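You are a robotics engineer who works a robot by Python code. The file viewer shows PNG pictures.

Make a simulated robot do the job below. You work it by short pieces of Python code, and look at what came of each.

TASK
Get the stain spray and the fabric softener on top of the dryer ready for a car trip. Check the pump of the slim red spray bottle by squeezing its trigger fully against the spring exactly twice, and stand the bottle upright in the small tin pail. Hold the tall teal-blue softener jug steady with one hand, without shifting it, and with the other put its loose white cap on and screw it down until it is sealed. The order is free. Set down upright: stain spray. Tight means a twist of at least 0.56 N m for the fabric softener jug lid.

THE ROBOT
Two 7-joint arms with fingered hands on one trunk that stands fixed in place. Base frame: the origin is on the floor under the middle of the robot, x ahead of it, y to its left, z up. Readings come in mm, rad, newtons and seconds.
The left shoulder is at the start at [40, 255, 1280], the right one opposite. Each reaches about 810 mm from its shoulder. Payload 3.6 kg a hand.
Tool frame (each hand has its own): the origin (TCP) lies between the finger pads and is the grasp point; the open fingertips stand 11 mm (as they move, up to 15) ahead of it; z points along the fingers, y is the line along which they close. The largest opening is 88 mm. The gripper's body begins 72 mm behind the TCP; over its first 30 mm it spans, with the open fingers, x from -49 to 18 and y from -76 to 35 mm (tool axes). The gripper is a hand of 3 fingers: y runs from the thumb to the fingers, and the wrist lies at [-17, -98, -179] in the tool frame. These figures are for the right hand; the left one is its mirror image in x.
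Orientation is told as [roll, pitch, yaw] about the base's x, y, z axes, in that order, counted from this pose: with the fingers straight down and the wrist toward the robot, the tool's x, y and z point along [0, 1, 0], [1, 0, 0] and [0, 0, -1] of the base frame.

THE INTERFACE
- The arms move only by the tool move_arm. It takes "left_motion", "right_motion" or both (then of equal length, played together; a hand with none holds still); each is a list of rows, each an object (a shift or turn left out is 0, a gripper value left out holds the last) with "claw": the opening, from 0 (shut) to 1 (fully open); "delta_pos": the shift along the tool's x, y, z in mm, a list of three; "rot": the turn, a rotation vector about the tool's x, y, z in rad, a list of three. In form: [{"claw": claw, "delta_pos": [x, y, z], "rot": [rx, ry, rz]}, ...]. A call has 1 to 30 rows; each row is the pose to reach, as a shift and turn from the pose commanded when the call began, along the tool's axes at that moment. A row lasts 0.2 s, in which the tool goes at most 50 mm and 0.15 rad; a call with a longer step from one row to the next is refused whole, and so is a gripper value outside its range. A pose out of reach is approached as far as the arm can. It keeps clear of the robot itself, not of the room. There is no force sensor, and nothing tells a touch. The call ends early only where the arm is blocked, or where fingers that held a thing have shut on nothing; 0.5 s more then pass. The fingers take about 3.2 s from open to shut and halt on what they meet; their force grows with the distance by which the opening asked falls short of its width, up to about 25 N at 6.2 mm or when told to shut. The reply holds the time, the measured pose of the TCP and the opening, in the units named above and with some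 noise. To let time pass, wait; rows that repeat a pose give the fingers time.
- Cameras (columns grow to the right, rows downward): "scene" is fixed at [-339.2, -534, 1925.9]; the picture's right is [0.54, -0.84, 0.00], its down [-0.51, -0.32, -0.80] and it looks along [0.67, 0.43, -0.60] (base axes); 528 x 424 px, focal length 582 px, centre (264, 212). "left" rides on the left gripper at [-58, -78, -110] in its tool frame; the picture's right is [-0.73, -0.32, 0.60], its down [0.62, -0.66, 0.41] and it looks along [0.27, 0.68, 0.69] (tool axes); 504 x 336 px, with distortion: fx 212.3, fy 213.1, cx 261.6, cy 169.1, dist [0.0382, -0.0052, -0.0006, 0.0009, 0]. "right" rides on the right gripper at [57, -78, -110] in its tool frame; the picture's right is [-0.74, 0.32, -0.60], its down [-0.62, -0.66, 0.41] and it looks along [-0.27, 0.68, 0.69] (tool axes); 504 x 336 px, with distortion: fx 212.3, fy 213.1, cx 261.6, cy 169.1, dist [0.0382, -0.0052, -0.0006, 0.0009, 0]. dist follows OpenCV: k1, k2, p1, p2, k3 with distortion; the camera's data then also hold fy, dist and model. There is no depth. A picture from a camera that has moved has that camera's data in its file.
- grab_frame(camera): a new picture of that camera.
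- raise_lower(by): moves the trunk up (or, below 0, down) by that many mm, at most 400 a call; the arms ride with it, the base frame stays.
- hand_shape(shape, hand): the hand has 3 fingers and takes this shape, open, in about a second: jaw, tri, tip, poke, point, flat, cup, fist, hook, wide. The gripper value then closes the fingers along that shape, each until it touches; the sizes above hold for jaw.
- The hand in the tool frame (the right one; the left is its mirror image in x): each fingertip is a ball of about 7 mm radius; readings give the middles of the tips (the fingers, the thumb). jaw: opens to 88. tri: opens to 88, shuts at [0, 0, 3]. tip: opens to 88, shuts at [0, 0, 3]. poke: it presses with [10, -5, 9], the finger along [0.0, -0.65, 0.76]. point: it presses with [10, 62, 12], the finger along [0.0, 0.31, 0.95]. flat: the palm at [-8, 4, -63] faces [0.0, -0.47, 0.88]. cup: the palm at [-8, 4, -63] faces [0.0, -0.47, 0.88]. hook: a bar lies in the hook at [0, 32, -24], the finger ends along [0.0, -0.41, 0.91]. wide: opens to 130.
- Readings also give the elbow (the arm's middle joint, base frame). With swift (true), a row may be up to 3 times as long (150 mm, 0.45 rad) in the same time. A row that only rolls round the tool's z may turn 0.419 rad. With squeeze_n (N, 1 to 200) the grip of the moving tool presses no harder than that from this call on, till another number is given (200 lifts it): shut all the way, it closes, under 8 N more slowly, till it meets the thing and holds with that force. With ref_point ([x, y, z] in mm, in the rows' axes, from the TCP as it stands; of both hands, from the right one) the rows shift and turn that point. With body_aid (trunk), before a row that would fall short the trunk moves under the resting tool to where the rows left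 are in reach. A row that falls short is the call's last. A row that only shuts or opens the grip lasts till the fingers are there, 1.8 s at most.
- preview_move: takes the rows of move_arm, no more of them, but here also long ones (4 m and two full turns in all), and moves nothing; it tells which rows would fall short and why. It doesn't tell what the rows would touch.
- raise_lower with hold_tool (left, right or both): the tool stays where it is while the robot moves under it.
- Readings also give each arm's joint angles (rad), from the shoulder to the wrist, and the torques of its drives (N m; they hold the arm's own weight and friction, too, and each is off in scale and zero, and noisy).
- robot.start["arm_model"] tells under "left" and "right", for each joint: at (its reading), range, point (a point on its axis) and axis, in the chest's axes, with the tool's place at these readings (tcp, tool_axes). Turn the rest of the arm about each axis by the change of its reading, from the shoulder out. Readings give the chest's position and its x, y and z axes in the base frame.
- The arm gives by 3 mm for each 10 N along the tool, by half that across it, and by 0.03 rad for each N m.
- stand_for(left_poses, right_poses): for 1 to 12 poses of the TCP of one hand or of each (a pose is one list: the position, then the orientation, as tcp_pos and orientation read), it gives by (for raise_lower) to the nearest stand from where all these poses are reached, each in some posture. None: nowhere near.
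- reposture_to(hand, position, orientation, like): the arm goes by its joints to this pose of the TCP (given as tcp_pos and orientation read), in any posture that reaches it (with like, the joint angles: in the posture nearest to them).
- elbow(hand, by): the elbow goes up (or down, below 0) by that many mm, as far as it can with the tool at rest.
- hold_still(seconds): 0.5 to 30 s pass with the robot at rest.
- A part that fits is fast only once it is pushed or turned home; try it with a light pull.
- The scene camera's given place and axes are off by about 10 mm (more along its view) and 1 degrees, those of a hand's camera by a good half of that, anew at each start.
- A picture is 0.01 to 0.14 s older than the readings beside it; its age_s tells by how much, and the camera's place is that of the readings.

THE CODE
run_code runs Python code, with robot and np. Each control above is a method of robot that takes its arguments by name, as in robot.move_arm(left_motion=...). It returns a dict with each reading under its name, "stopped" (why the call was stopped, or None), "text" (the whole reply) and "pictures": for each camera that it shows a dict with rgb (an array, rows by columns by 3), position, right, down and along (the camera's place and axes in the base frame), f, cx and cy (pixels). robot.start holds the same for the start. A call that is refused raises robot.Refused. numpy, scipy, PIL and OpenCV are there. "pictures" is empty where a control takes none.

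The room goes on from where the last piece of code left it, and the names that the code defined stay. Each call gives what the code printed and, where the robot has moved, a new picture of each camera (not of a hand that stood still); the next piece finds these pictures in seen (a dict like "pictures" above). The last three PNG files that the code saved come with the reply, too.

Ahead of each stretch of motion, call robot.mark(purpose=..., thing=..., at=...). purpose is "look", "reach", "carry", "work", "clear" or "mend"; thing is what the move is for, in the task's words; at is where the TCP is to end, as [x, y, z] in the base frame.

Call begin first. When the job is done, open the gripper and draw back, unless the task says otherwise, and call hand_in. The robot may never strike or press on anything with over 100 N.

Request:
begin()

```text
The code runs in /workdir/runs/start0.
clock: 0.0
left_tcp_pos: [560.3, 118.5, 1357.3]
left_orientation: [-0.001, 0.0, 0.0]
left_width: 88.0
left_shape: jaw
left_fingertips: [[-10.2, 51.1, 2.4], [10.6, 50.5, 3.2], [0.3, -50.8, 0.8]]
left_joint angles: [1.693, 0.194, -0.716, 1.351, 0.771, -2.018, 0.707]
left_joint torques: [17.51, 0.48, 3.64, 1.02, -0.37, 0.39, 0.05]
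left_elbow: [347.2, 294.4, 1323.2]
right_tcp_pos: [477.1, -316.9, 1300.3]
right_orientation: [0.0, 0.001, 0.0]
right_width: 87.8
right_shape: jaw
right_fingertips: [[10.0, 51.2, 3.3], [-10.6, 51.2, 2.8], [0.2, -51.2, 1.2]]
right_joint angles: [1.539, 0.946, -0.747, 1.894, -1.906, 1.868, -2.416]
right_joint torques: [6.72, 0.59, 5.78, -1.21, -0.18, -0.13, -0.05]
right_elbow: [239.3, -497.7, 1284.5]
trunk travel left (down, up): [-422.0, 335.0]
chest position: [23.9, -0.8, 1280.6]
chest axes: [[0.9985, 0.0, -0.0554], [0.0, 1.0, 0.0007], [0.0554, -0.0007, 0.9985]]
at 0 s; pictures: scene, right, left
```

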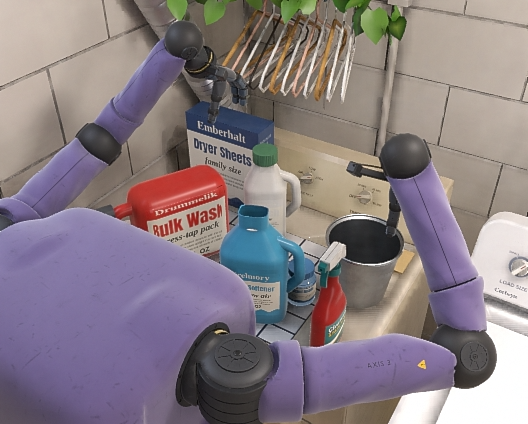

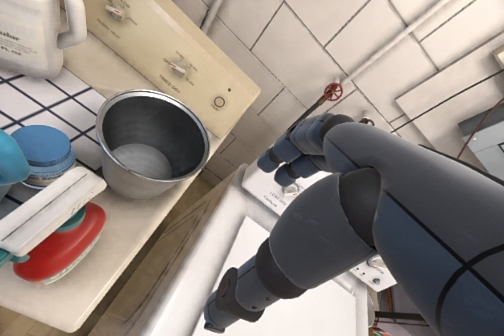

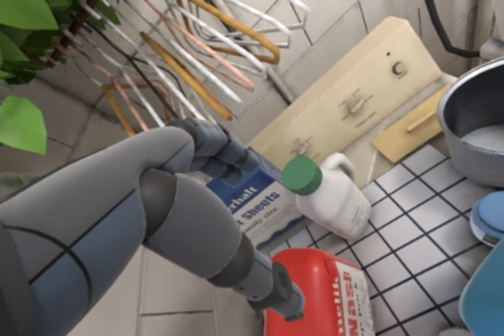

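```python
from PIL import Image
import cv2
S=robot.start
print(S.keys())
for k,p in S['pictures'].items():
    print(k,{a:(b if a!='rgb' else b.shape) for a,b in p.items()})
print(S['arm_model'])
def save(p,name,box=None,sc=3):
    im=Image.fromarray(p['rgb'].astype(np.uint8))
    if box: im=im.crop(box)
    im=im.resize((int(im.width*sc),int(im.height*sc)),Image.LANCZOS)
    im.save(name)
save(S['pictures']['scene'],'a.png',(100,90,460,400),4)
save(S['pictures']['right'],'b.png',None,3)
save(S['pictures']['left'],'c.png',None,3)
```

```text
dict_keys(['stopped', 'text', 'clock', 'left_tcp_pos', 'left_orientation', 'left_width', 'left_shape', 'left_fingertips', 'left_joint angles', 'left_joint torques', 'left_elbow', 'right_tcp_pos', 'right_orientation', 'right_width', 'right_shape', 'right_fingertips', 'right_joint angles', 'right_joint torques', 'right_elbow', 'trunk travel left (down, up)', 'chest position', 'chest axes', 'pictures', 'arm_model'])
scene {'position': array([-339.2, -534. , 1925.9]), 'right': array([ 0.5391, -0.8422,  0.    ]), 'down': array([-0.5056, -0.3236, -0.7998]), 'along': array([ 0.6736,  0.4312, -0.6003]), 'f': 582.5, 'cx': 264.0, 'cy': 212.0, 'age_s': 0.088, 'rgb': (424, 528, 3)}
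right {'position': array([ 399.7, -260. , 1409.2]), 'right': array([ 0.3202, -0.7355,  0.5972]), 'down': array([-0.6646, -0.6235, -0.4116]), 'along': array([ 0.6751, -0.2651, -0.6885]), 'f': 212.3, 'cx': 261.6, 'cy': 169.1, 'fy': 213.1, 'dist': array([ 0.0382, -0.0052, -0.0006,  0.0009,  0.    ]), 'model': 'radial', 'age_s': 0.025, 'rgb': (336, 504, 3)}
left {'position': array([ 481. ,   61.1, 1467.4]), 'right': array([-0.3185, -0.7354, -0.5982]), 'down': array([-0.6665,  0.6224, -0.4103]), 'along': array([ 0.674 ,  0.268 , -0.6883]), 'f': 212.3, 'cx': 261.6, 'cy': 169.1, 'fy': 213.1, 'dist': array([ 0.0382, -0.0052, -0.0006,  0.0009,  0.    ]), 'model': 'radial', 'age_s': 0.026, 'rgb': (336, 504, 3)}
{'left': {'at': [1.69227, 0.19426, -0.71524, 1.35158, 0.77144, -2.0183, 0.70773], 'range': [[-1.15192, 2.96706], [-0.40143, 2.56563], [-2.56563, 2.56563], [0.03491, 2.51327], [-2.86234, 2.86234], [-2.00713, 2.00713], [-3.00197, 3.00197]], 'point': [[15.9, 187.5, 0.6], [15.9, 255.6, 0.5], [107.0, 273.6, 11.9], [320.5, 297.1, 60.8], [370.4, 252.7, 130.8], [417.9, 138.0, 282.2], [453.5, 138.0, 240.3]], 'axis': [[0.0, -1.0, 0.0007], [-0.1244, 0.0007, 0.9922], [-0.9736, -0.1931, -0.1219], [0.2261, -0.7413, -0.632], [-0.2427, 0.5855, -0.7735], [-0.4956, -0.7603, -0.4199], [-0.6468, 0.0004, 0.7626]], 'slides': [False, False, False, False, False, False, False], 'tcp': [525.9, 121.2, 109.2], 'tool_axes': [[-0.0003, 1.0, -0.0008], [0.9983, 0.0003, 0.0576], [0.0576, -0.0007, -0.9983]]}, 'right': {'at': [1.53921, 0.94632, -0.747, 1.89403, -1.90555, 1.86785, -2.41641], 'range': [[-1.15192, 2.96706], [-0.40143, 2.56563], [-2.56563, 2.56563], [0.03491, 2.51327], [-2.86234, 2.86234], [-2.00713, 2.00713], [-3.00197, 3.00197]], 'point': [[15.8, -185.6, 0.8], [15.8, -253.7, 0.9], [70.5, -329.6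, -0.6], [214.9, -495.2, 16.8], [269.2, -455.4, 86.2], [339.0, -331.1, 220.4], [374.6, -331.1, 178.5]], 'axis': [[0.0, -1.0, 0.0007], [-0.0283, -0.0007, -0.9996], [0.5844, -0.8113, -0.0159], [-0.5758, -0.4285, 0.6964], [0.3566, 0.6349, 0.6854], [-0.5058, 0.748, -0.4297], [0.6467, -0.0009, -0.7627]], 'slides': [False, False, False, False, False, False, False], 'tcp': [447.0, -314.5, 47.4], 'tool_axes': [[0.0002, 1.0, -0.001], [0.9983, -0.0001, 0.0575], [0.0575, -0.001, -0.9983]]}}
at 0 s; pictures: a.png, b.png, c.png
```

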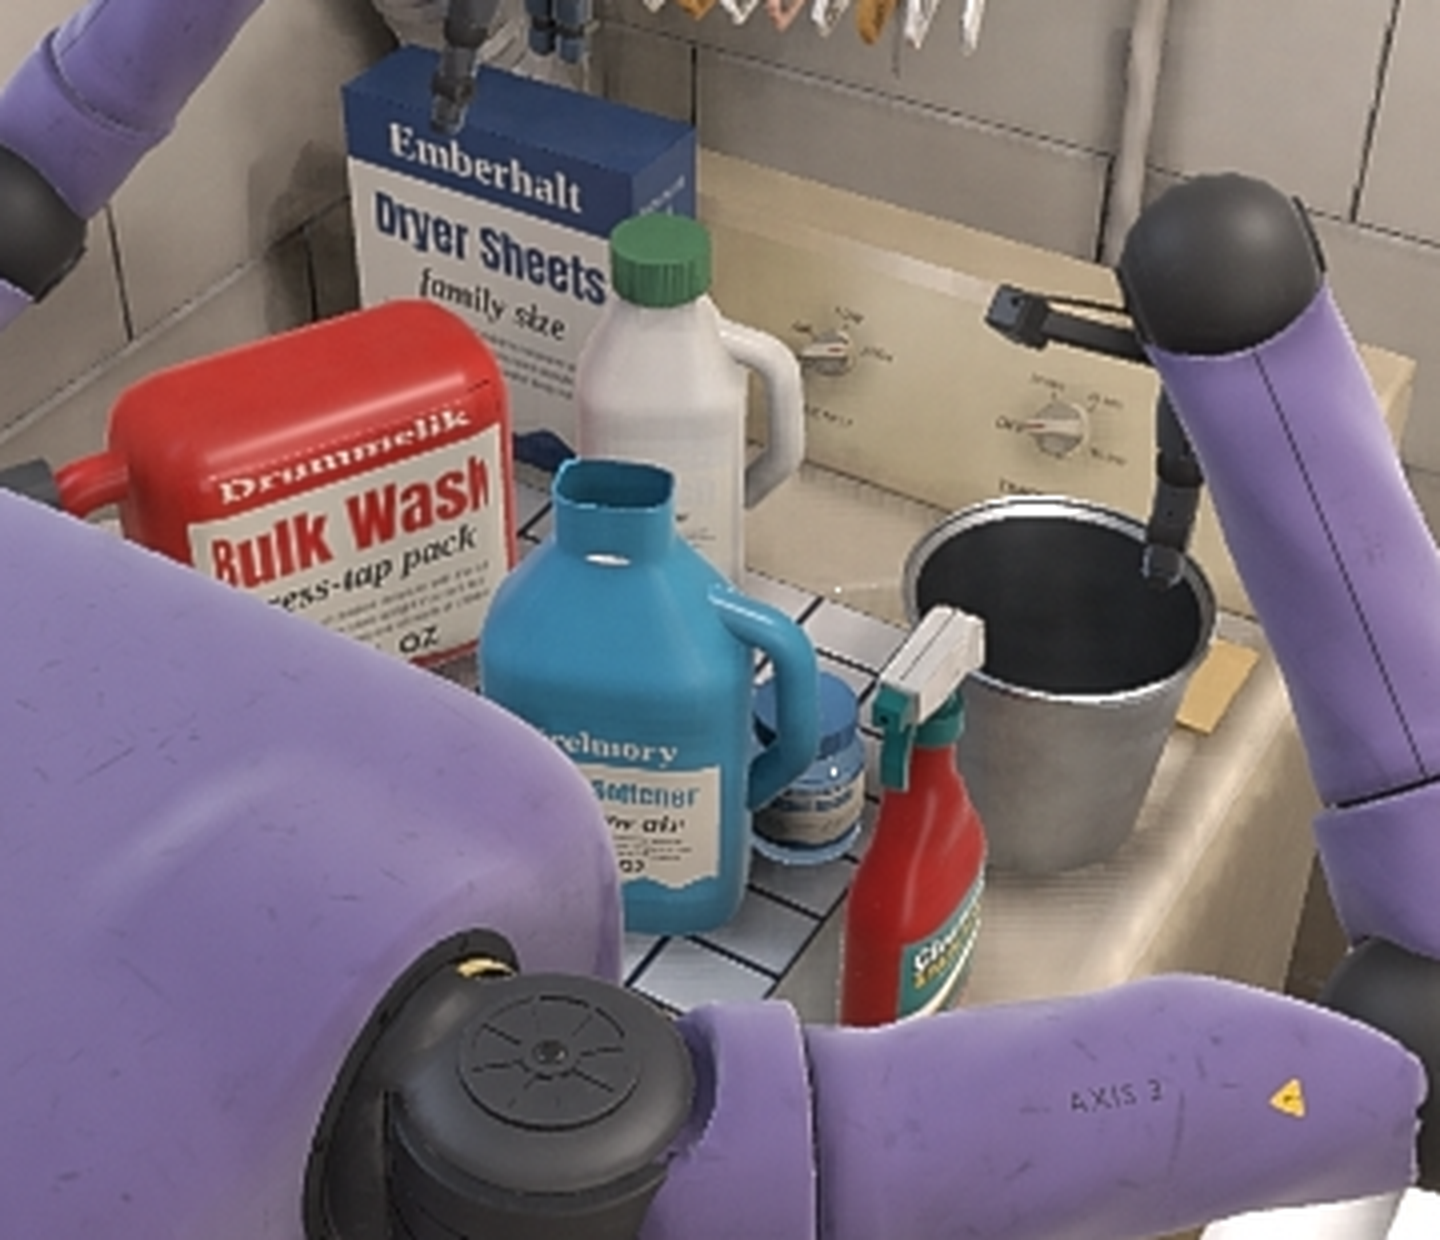

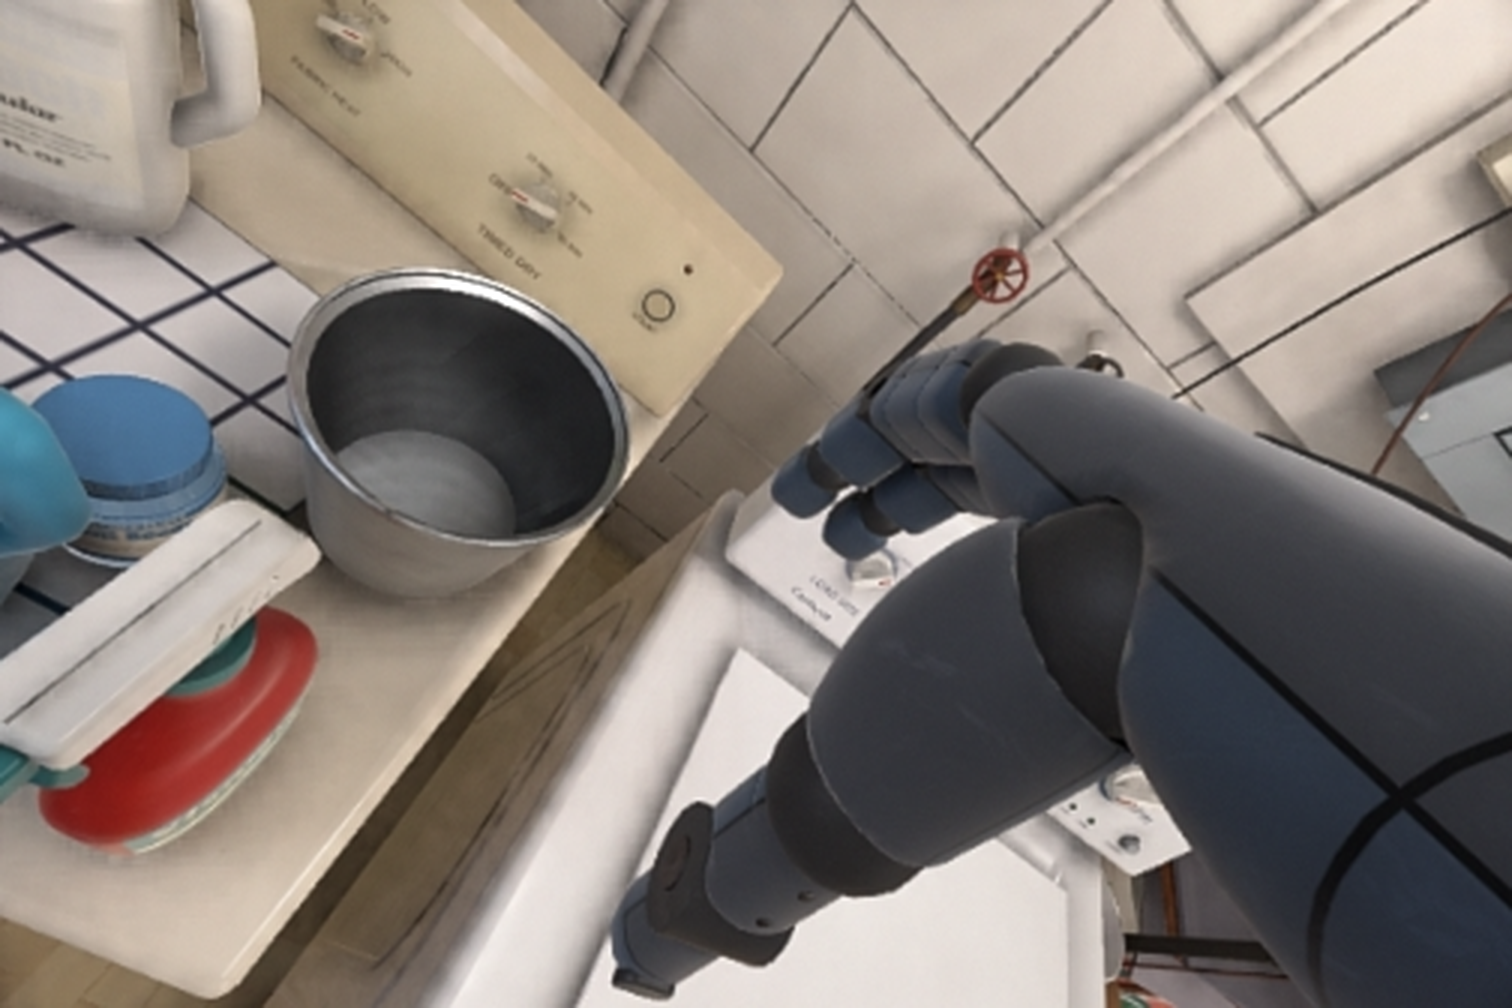

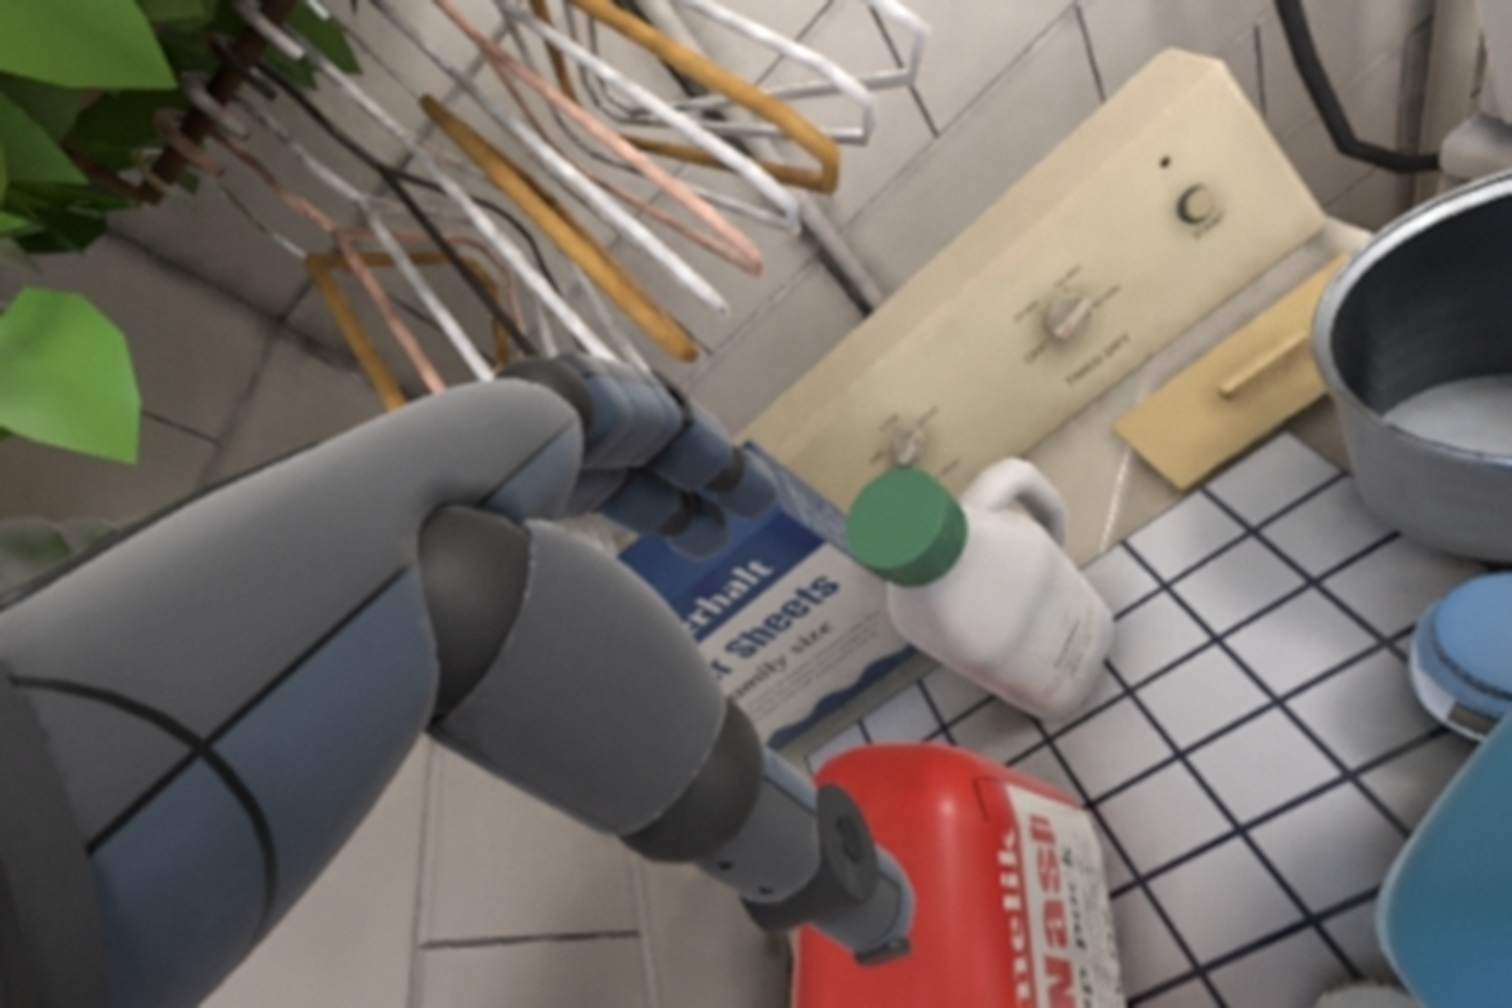

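```python
from scipy.spatial.transform import Rotation as Rot
from scipy.optimize import least_squares
np.set_printoptions(precision=3,suppress=True,linewidth=160)
def Kof(p): return np.array([[p['f'],0,p['cx']],[0,p.get('fy',p['f']),p['cy']],[0,0,1.]])
def Rof(p): return np.array([p['right'],p['down'],p['along']]).T
def ray(p,uv):
    d=np.array(p.get('dist',np.zeros(5)),float)
    xy=cv2.undistortPoints(np.array([[uv]],float),Kof(p),d)[0,0]
    v=Rof(p)@np.array([xy[0],xy[1],1]); return np.array(p['position'],float),v/np.linalg.norm(v)
def proj(p,X):
    X=np.atleast_2d(np.array(X,float)); c=(X-p['position'])@Rof(p)
    d=np.array(p.get('dist',np.zeros(5)),float)
    return cv2.projectPoints(c,np.zeros(3),np.zeros(3),Kof(p),d)[0][:,0]
def tri(*obs):
    A=np.zeros((3,3));b=np.zeros(3);rs=[]
    for p,uv in obs:
        o,v=ray(p,uv);M=np.eye(3)-np.outer(v,v);A+=M;b+=M@o;rs.append((o,M))
    X=np.linalg.solve(A,b);return X,[round(float(np.linalg.norm(M@(X-o))),1) for o,M in rs]
def onz(p,uv,z):
    o,v=ray(p,uv);return o+v*(z-o[2])/v[2]
P0=S['pictures'];sc0,r0,l0=P0['scene'],P0['right'],P0['left']
def A(u,v): return (100+(u+.5)/4-.5,90+(v+.5)/4-.5)
def B(u,v): return ((u+.5)/3-.5,(v+.5)/3-.5)
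print('knob timed',tri((sc0,A(1055,428)),(r0,B(533,205)),(l0,B(1068,320))))
print('knob heat',tri((sc0,A(826,352)),(r0,B(345,35)),(l0,B(908,447))))
print('start',tri((r0,B(657,305)),(l0,B(1200,205))))
print('dot',tri((r0,B(688,269)),(l0,B(1165,161))))
print('green cap',tri((sc0,A(661,238)),(l0,B(897,520))))
print('blue jar',tri((sc0,A(805,700)),(r0,B(120,432))))
print('spray back',tri((sc0,A(952,612)),(r0,B(262,520))))
print('spray front',tri((sc0,A(897,684)),(r0,B(5,722))))
def avg(cam,n=6):
    ps=[robot.grab_frame(camera=cam)['pictures'][cam] for i in range(n)]
    p=dict(ps[-1]);p['rgb']=np.mean([q['rgb'].astype(float) for q in ps],0)
    for k in ('position','right','down','along'): p[k]=np.mean([q[k] for q in ps],0)
    return p
from PIL import ImageDraw
def grid(p,name,box=None,sc=4,step=10,pts=None,lines=None,gamma=1):
    a=(255*(np.clip(p['rgb'],0,255)/255.)**gamma).astype(np.uint8)
    im=Image.fromarray(a)
    if box is None: box=(0,0,im.width,im.height)
    im=im.crop(box);im=im.resize((int(im.width*sc),int(im.height*sc)),Image.BICUBIC)
    d=ImageDraw.Draw(im)
    f=lambda u,v:((u-box[0]+.5)*sc,(v-box[1]+.5)*sc)
    for u in range(-(-box[0]//step)*step,box[2],step):
        x,_=f(u,0);d.line([(x,0),(x,8)],fill=(255,255,0));d.text((x+2,8),str(u),fill=(255,255,0))
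        for v in range(-(-box[1]//step)*step,box[3],step):
            x,y=f(u,v);d.rectangle([x-.5,y-.5,x+.5,y+.5],fill=(255,255,0))
    for v in range(-(-box[1]//step)*step,box[3],step):
        _,y=f(0,v);d.line([(0,y),(8,y)],fill=(255,255,0));d.text((10,y-5),str(v),fill=(255,255,0))
    if pts is not None:
        for u,v in proj(p,pts):
            x,y=f(u,v);d.ellipse([x-2,y-2,x+2,y+2],outline=(0,255,0))
    if lines:
        for L in lines:
            d.line([f(u,v) for u,v in proj(p,L)],fill=(0,255,0))
    im.save(name)
sc0=avg('scene');r0=avg('right');l0=avg('left')
grid(sc0,'a.png',(290,200,420,360),8)
grid(r0,'b.png',(0,80,220,336),5)
grid(sc0,'c.png',(200,190,330,345),8)
```

```text
knob timed (array([ 890.419,  -72.585, 1001.815]), [10.8, 11.3, 1.9])
knob heat (array([896.137, 104.738, 997.507]), [12.2, 11.2, 2.3])
start (array([ 914.246, -209.25 ,  982.06 ]), [1.4, 1.4])
dot (array([ 947.649, -210.086, 1015.126]), [0.8, 0.8])
green cap (array([ 671.949,  109.61 , 1213.97 ]), [1.1, 1.1])
blue jar (array([ 524.229,  -88.762, 1046.247]), [9.7, 9.7])
spray back (array([ 469.98 , -195.055, 1199.688]), [8.7, 8.7])
spray front (array([ 409.823, -196.23 , 1198.116]), [8.2, 8.2])
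at 0 s; pictures: a.png, b.png, c.png
```

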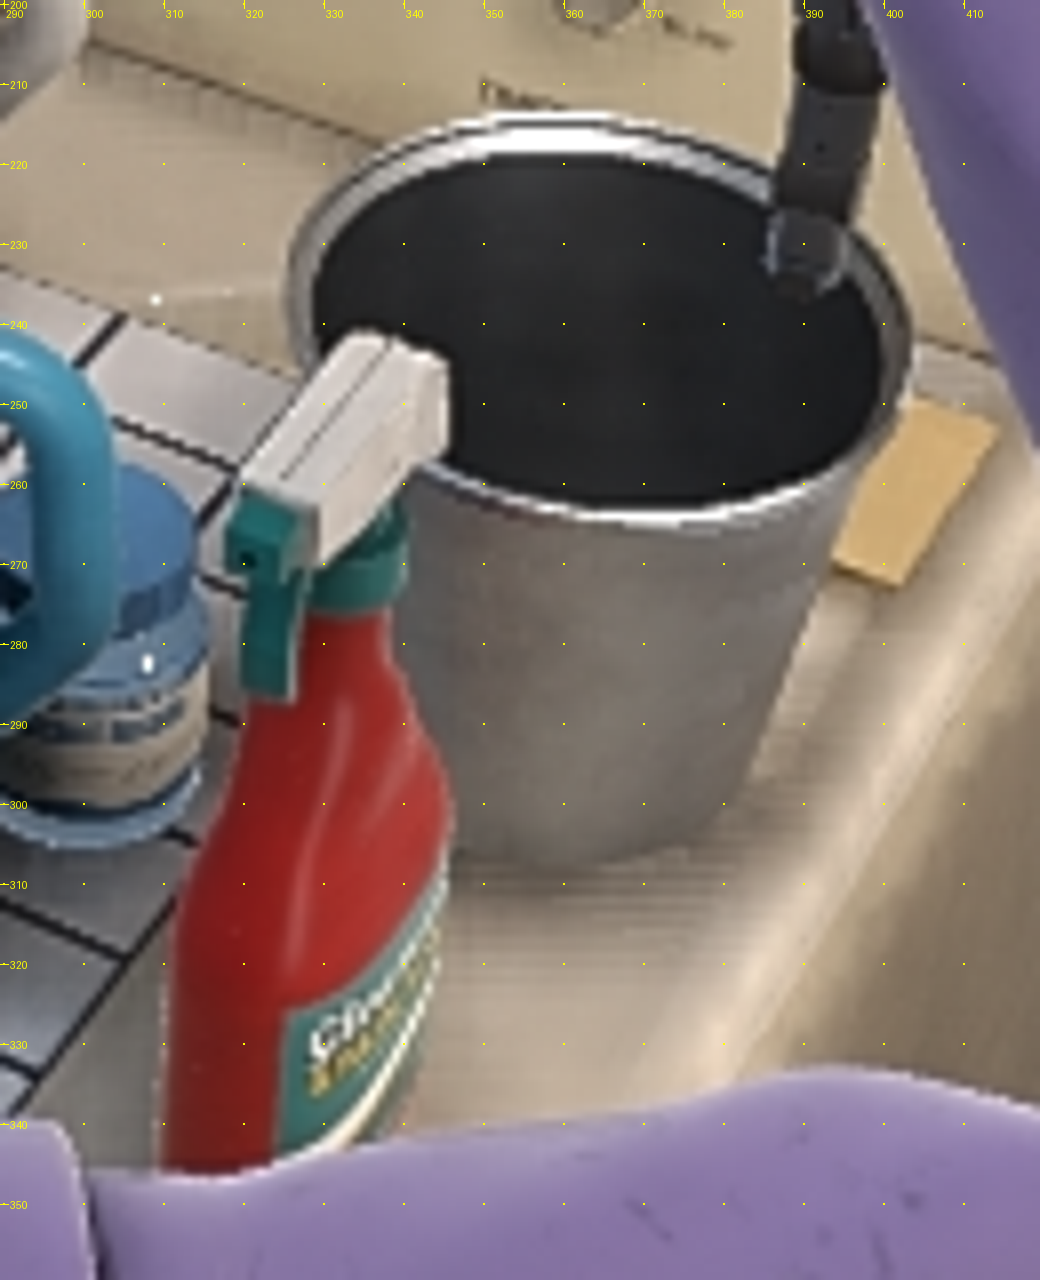

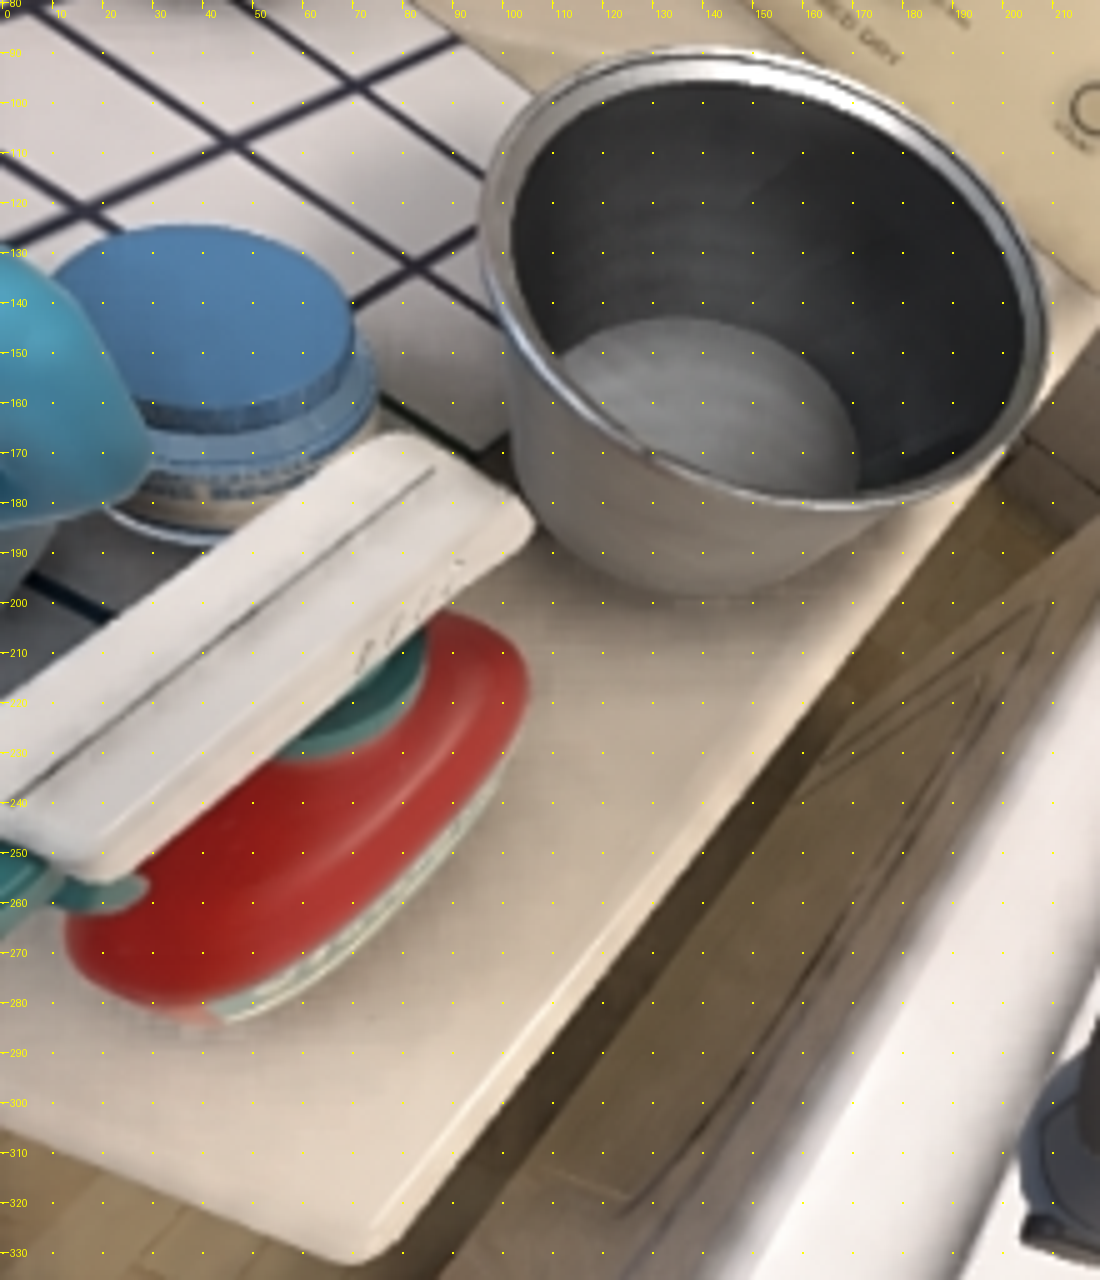

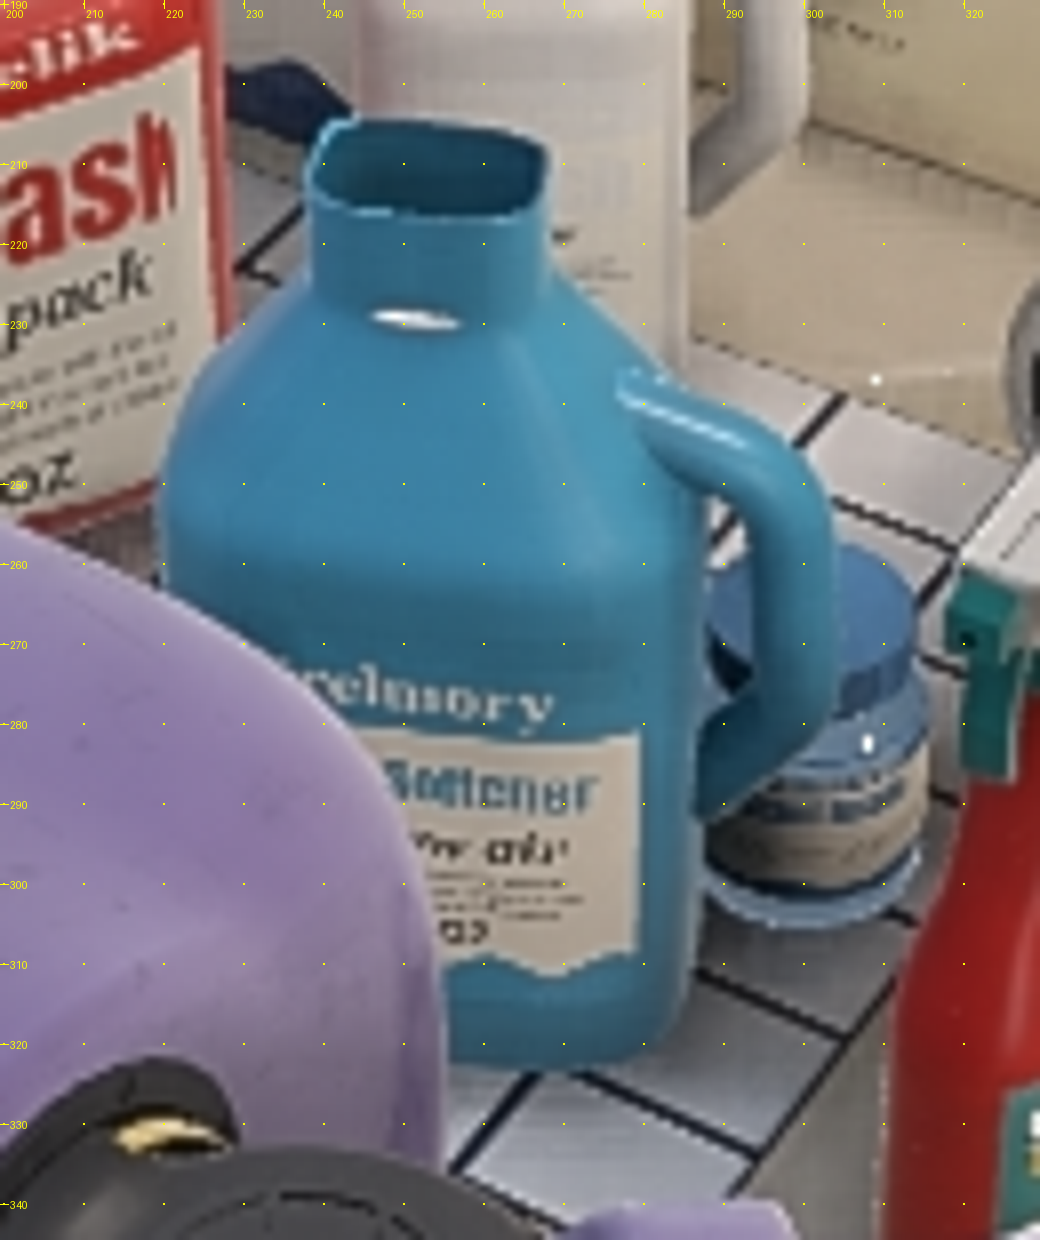

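```python
grid(l0,'a.png',(270,110,504,336),5)
grid(r0,'b.png',(0,0,270,200),5)
grid(sc0,'c.png',(170,0,470,260),4)
```

```text
at 0 s; pictures: a.png, b.png, c.png
```

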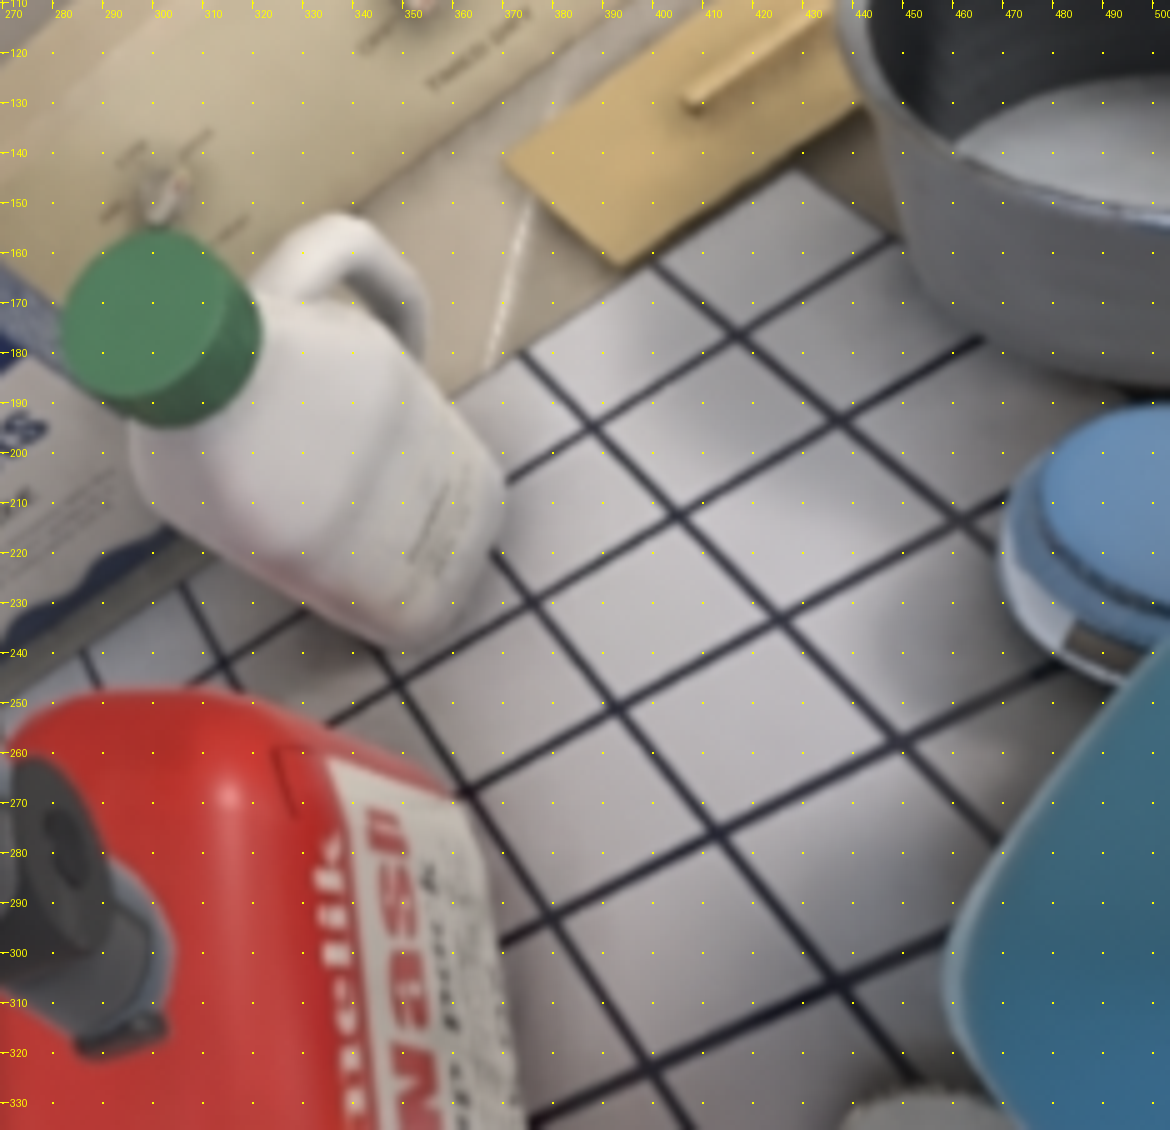

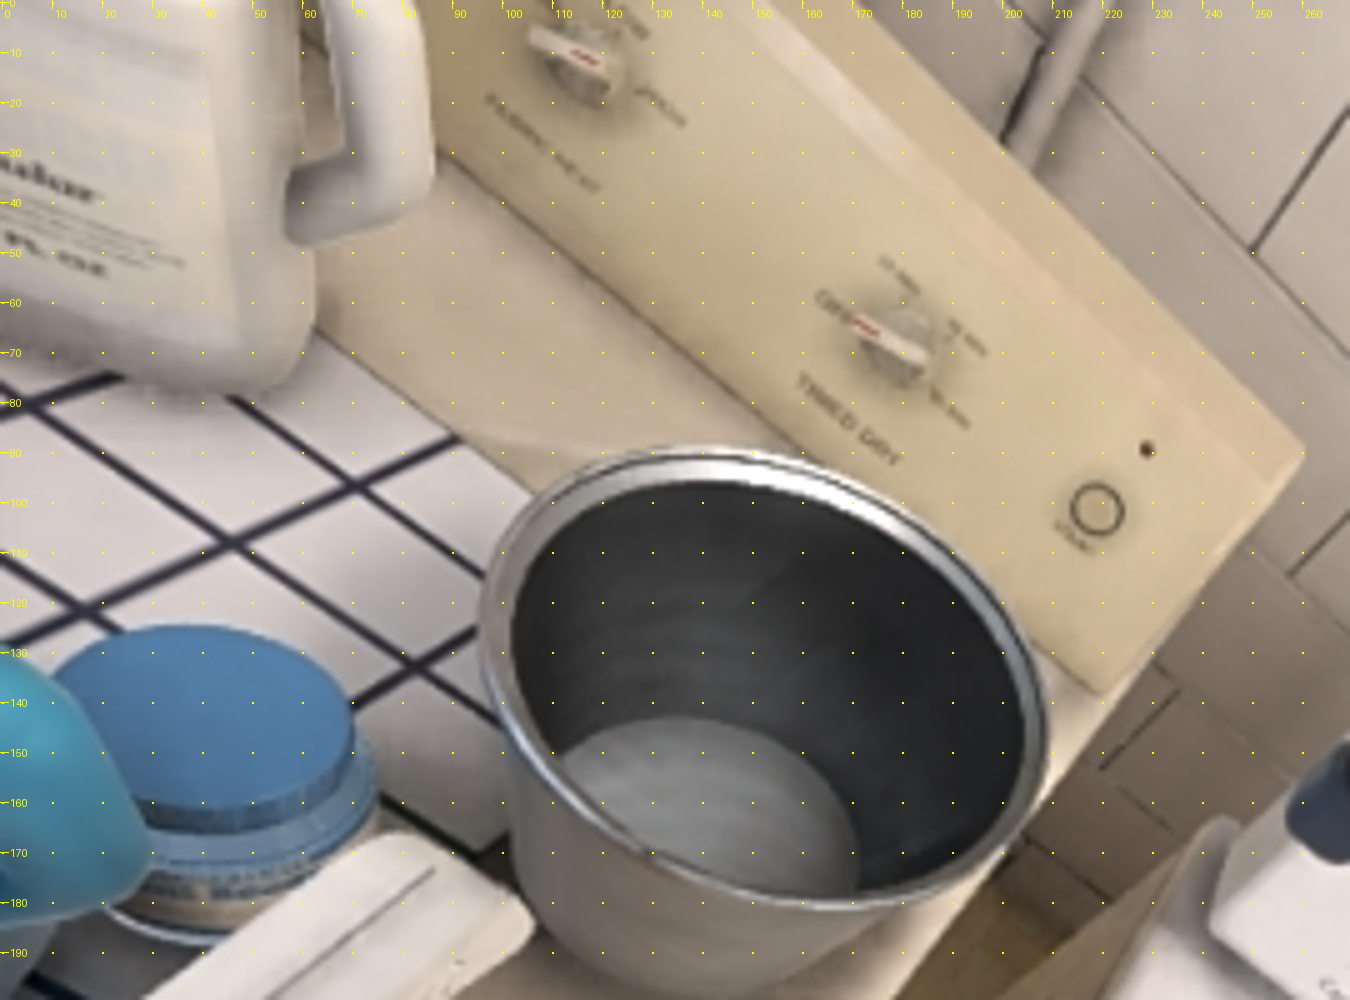

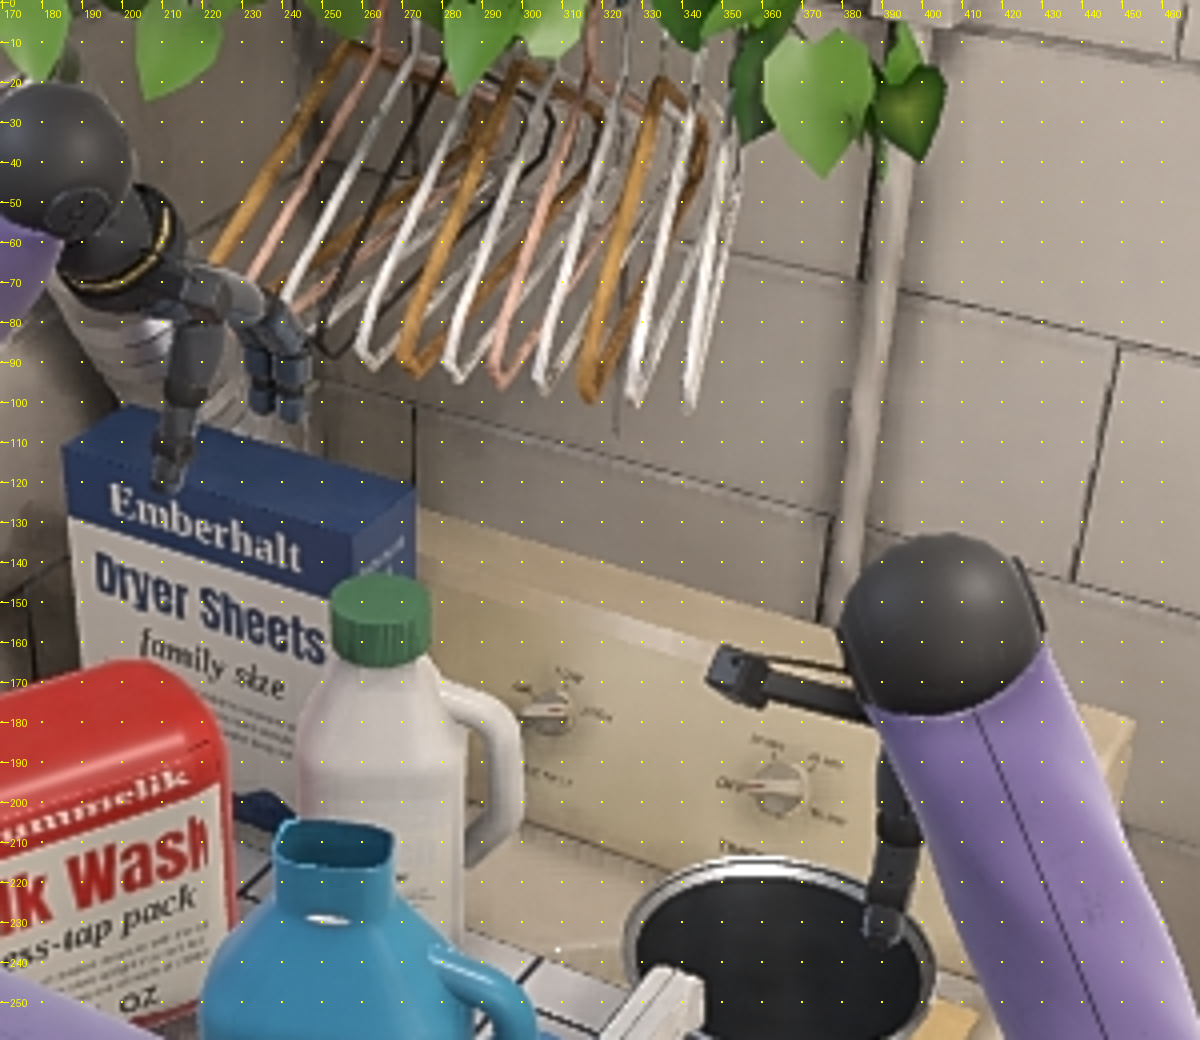

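```python
def G(ox,oy,s): return lambda u,v:(ox+u/s-.5,oy+v/s-.5)
R0=np.array([[0,1,0],[1,0,0],[0,0,-1.]]).T
def Rtool(o): return Rot.from_euler('xyz',o).as_matrix()@R0
def ori(R): return Rot.from_matrix(R@R0.T).as_euler('xyz')
CAL={'scene':np.zeros(6),'left':np.zeros(6),'right':np.zeros(6)}
sc0['cam']='scene';l0['cam']='left';r0['cam']='right'
def cor(p,c=None):
    c=CAL[p['cam']] if c is None else c
    q=dict(p);R=Rof(p);U,_,Vt=np.linalg.svd(R);R=U@Vt
    q['position']=p['position']+R@c[:3];R2=R@Rot.from_rotvec(c[3:]).as_matrix()
    q['right'],q['down'],q['along']=R2.T;return q
gl=G(270,110,5);gr=G(0,0,5);gs=G(170,0,4);gs2=G(290,200,8);gs3=G(200,190,8);gr2=G(0,80,5)
GRID=[(l0,(i,j),gl(u,v)) for i,j,u,v in [(0,0,738,336),(1,0,840,420),(2,0,961,521),(0,1,593,426),(1,1,679,516),(2,1,780,620),(3,1,900,742),(1,2,534,603),(2,2,618,709),(3,2,717,835),(4,2,838,985),(1,3,398,681),(2,3,468,792),(3,3,551,917),(4,3,650,1070),(0,4,224,662)]]
GRID+=[(r0,(i,j),gr(u,v)) for i,j,u,v in [(0,1,356,486),(1,1,232,544),(2,1,84,611),(1,0,414,667),(1,2,32,404)]]
FREE={'edge1':[(l0,gl(520,352)),(r0,gr(458,440)),(sc0,gs2(121,315))],
 'dot':[(r0,gr(1146,449)),(l0,B(1165,161))],
 'kt':[(sc0,gs(774,787)),(r0,gr(890,342)),(l0,B(1071,319))],
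 'kh':[(sc0,gs(546,711)),(r0,gr(570,51)),(l0,B(911,447))],
 'green':[(sc0,gs(381,598)),(l0,gl(143,313))],
 'sb':[(sc0,gs2(392,343)),(r0,gr2(435,468))],
 'sf':[(sc0,gs2(281,480)),(r0,gr2(20,797))],
 'corner':[(sc0,gs(1136,720)),(r0,gr(1305,452)),(l0,B(1172,47))],
 'hang1':[(sc0,gs(590,400)),(l0,B(836,186))],
 'hang2':[(sc0,gs(503,385)),(l0,B(757,270))],
 'hang3':[(sc0,gs(417,374)),(l0,B(690,357))],
}
def tipw(S,h,k): return np.array(S[h+'_tcp_pos'])+Rtool(S[h+'_orientation'])@np.array(S[h+'_fingertips'][k])
KNOWN=[(sc0,tipw(S,'left',2),gs(168,477),1.5),(sc0,tipw(S,'left',0),gs(291,410),1.5),(sc0,tipw(S,'left',1),gs(261,402),1.5),(sc0,tipw(S,'right',2),gs(882,928),1.5)]
for p,X,uv,s in KNOWN: print(proj(p,X),uv)
def BA(verbose=True):
    global GP,FX
    names=list(FREE);cams=['scene','left','right']
    x0=np.r_[np.concatenate([CAL[c] for c in cams]),GP,np.concatenate([tri(*[(cor(p),uv) for p,uv in FREE[n]])[0] for n in names])]
    def res(x,lab=None):
        C={c:x[6*i:6*i+6] for i,c in enumerate(cams)};g=x[18:24];r=[]
        cache={}
        def cc(p):
            if id(p) not in cache: cache[id(p)]=cor(p,C[p['cam']])
            return cache[id(p)]
        r.append(C['scene']/np.array([7,7,12,.012,.012,.012]))
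        for c in cams[1:]: r.append(C[c]/np.array([4,4,6,.007,.007,.007]))
        for p,(i,j),uv in GRID:
            e=(proj(cc(p),gp(i,j,g))[0]-uv);r.append(e/.4)
            if lab is not None: lab.append((p['cam'],i,j,e))
        for k,n in enumerate(names):
            for p,uv in FREE[n]:
                e=(proj(cc(p),x[24+3*k:27+3*k])[0]-uv);r.append(e/.7)
                if lab is not None: lab.append((p['cam'],n,e))
        for p,X,uv,s in KNOWN:
            e=(proj(cc(p),X)[0]-uv);r.append(e/s)
            if lab is not None: lab.append((p['cam'],'known',e))
        return np.concatenate(r)
    s=least_squares(res,x0,loss='soft_l1',f_scale=2,x_scale='jac')
    for i,c in enumerate(cams): CAL[c]=s.x[6*i:6*i+6]
    GP=s.x[18:24];FX={n:s.x[24+3*k:27+3*k] for k,n in enumerate(names)}
    sd=np.sqrt(np.diag(np.linalg.pinv(s.jac.T@s.jac)))
    print(CAL,GP,sd[18:24])
    lab=[];res(s.x,lab)
    for l in lab:
        if np.abs(l[-1]).max()>1: print(l)
    if verbose:
        for k,n in enumerate(names): print(n,FX[n],sd[24+3*k:27+3*k])
def gp(i,j,g=None):
    g=GP if g is None else g
    c,s=np.cos(g[3]),np.sin(g[3]);return np.array([g[0]-i*g[4]*c-j*g[5]*s,g[1]-i*g[4]*s+j*g[5]*c,g[2]])
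GP=np.r_[onz(l0,GRID[0][2],940),0,55,55]
BA()
```

```text
[[219.031 121.849]] (211.5, 118.75)
[[250.837 104.846]] (242.25, 102.0)
[[242.742 102.962]] (234.75, 100.0)
[[399.65  238.084]] (390.0, 231.5)
{'scene': array([ 9.183,  2.693, -8.57 , -0.005,  0.004,  0.012]), 'left': array([ 0.128, -1.651, -1.666,  0.007,  0.003, -0.006]), 'right': array([ 3.947, -3.664,  0.854, -0.001,  0.002,  0.007])} [690.393 -62.638 916.563  -0.009  51.59   71.373] [5.338 2.982 7.177 0.005 0.609 0.817]
edge1 [740.679   8.923 916.551] [6.085 3.554 7.367]
dot [ 944.108 -213.277 1026.013] [8.685 3.46  6.985]
kt [899.504 -82.311 996.013] [7.773 3.24  6.837]
kh [897.657  94.476 999.466] [8.18  4.541 7.208]
green [ 698.127  109.432 1188.82 ] [6.091 3.9   5.626]
sb [ 484.55  -197.971 1180.307] [4.727 2.701 5.443]
sf [ 418.555 -200.928 1186.466] [3.666 2.496 4.556]
corner [1022.137 -284.218 1050.432] [8.839 3.544 6.337]
hang1 [ 802.245   24.996 1298.48 ] [6.922 3.133 4.158]
hang2 [ 796.844   81.203 1298.633] [8.018 3.781 4.718]
hang3 [ 791.086  138.872 1293.373] [10.36   5.315  6.086]
at 0 s; pictures: none, as the robot has not moved
```

```python
s_,r_,l_=cor(sc0),cor(r0),cor(l0)
def circ(c,r,n=60):
    t=np.linspace(0,2*np.pi,n);return np.c_[c[0]+r*np.cos(t),c[1]+r*np.sin(t),np.full(n,c[2])]
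def fitcirc(obs,x0):
    def res(x): return [np.linalg.norm(onz(p,uv,x[2])[:2]-x[:2])-x[3] for p,uv in obs]
    s=least_squares(res,x0);return s.x,s.fun
rim=[(s_,gs2(*q)) for q in [(286,295),(540,112),(912,350),(660,525),(450,482),(350,183),(720,148),(830,485)]]+[(r_,gr2(*q)) for q in [(478,225),(710,45),(1049,340),(840,510),(540,97),(640,460),(960,155),(980,467)]]
print('rim',fitcirc(rim,[620,-190,1060,80]))
print('pail bottom',[onz(s_,gs2(*q),916) for q in [(560,872),(460,850),(690,840)]],[onz(r_,gr2(*q),916) for q in [(720,600),(600,570),(820,570),(530,500)]])
print('pail floor',[onz(r_,gr2(*q),920) for q in [(560,355),(680,316),(800,360),(860,470)]])
print('spray base',[onz(r_,gr2(*q),916) for q in [(225,1022),(400,920),(500,780)]])
print('jug base',[onz(s_,gs3(*q),916) for q in [(450,1062),(560,1068),(640,1058),(685,1015)]])
for z in (1160,1180,1200,1220): print('neck',onz(s_,gs3(428,170),z),onz(s_,gs3(305,170),z),onz(s_,gs3(550,170),z))
print('cap',[onz(l_,gl(*q),945) for q in [(840,1122),(920,1092),(985,1102)]])
print('dryer corner',onz(r_,gr2(360,1260),910),onz(r_,gr2(0,1125),910))
print('bulk base',[onz(s_,gs3(*q),916) for q in [(40,530),(200,495)]],[onz(l_,gl(*q),916) for q in [(480,860),(525,1120)]])
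grid(r_,'b.png',(0,80,220,336),5,lines=[[[x,-199,z] for z in (916,1180)] for x in (450,460,470)])
grid(s_,'a.png',(290,200,420,360),8,lines=[[[x,-199,z] for z in (916,1180)] for x in (450,460,470)])
```

```text
rim (array([ 643.573, -192.632, 1076.028,   90.007]), array([-1.526,  2.941, -1.928,  0.957, -1.335, -2.349, -1.934,  1.963, -0.544,  3.006, -1.026,  0.678,  0.067,  1.025,  0.088, -0.085]))
pail bottom [array([ 584.659, -223.963,  916.   ]), array([ 577.259, -195.073,  916.   ]), array([ 616.666, -251.356,  916.   ])] [array([ 592.29 , -236.562,  916.   ]), array([ 576.558, -194.463,  916.   ]), array([ 627.895, -259.995,  916.   ]), array([ 585.12 , -157.229,  916.   ])]
pail floor [array([ 640.944, -122.227,  920.   ]), array([ 689.444, -139.867,  920.   ]), array([ 708.212, -189.307,  920.   ]), array([ 678.63, -244.17,  920.  ])]
spray base [array([ 409.8  , -213.931,  916.   ]), array([ 449.212, -230.432,  916.   ]), array([ 496.859, -222.573,  916.   ])]
jug base [array([420.228, -38.897, 916.   ]), array([434.89 , -67.043, 916.   ]), array([450.217, -84.659, 916.   ]), array([471.309, -87.311, 916.   ])]
neck [ 505.767   18.499 1160.   ] [ 488.181   47.236 1160.   ] [ 523.199   -9.987 1160.   ]
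neck [ 483.731    3.808 1180.   ] [ 466.602   31.798 1180.   ] [ 500.71   -23.937 1180.   ]
neck [ 461.695  -10.884 1200.   ] [ 445.024   16.359 1200.   ] [ 478.221  -37.887 1200.   ]
neck [ 439.66   -25.575 1220.   ] [ 423.446    0.92  1220.   ] [ 455.732  -51.838 1220.   ]
cap [array([456.414, 106.963, 945.   ]), array([455.682,  81.582, 945.   ]), array([448.598,  68.386, 945.   ])]
dryer corner [ 374.961 -288.523  910.   ] [ 373.085 -190.709  910.   ]
bulk base [array([543.979, 199.958, 916.   ]), array([585.679, 165.292, 916.   ])] [array([565.499, 164.969, 916.   ]), array([487.786, 204.976, 916.   ])]
at 0 s; pictures: b.png, a.png
```

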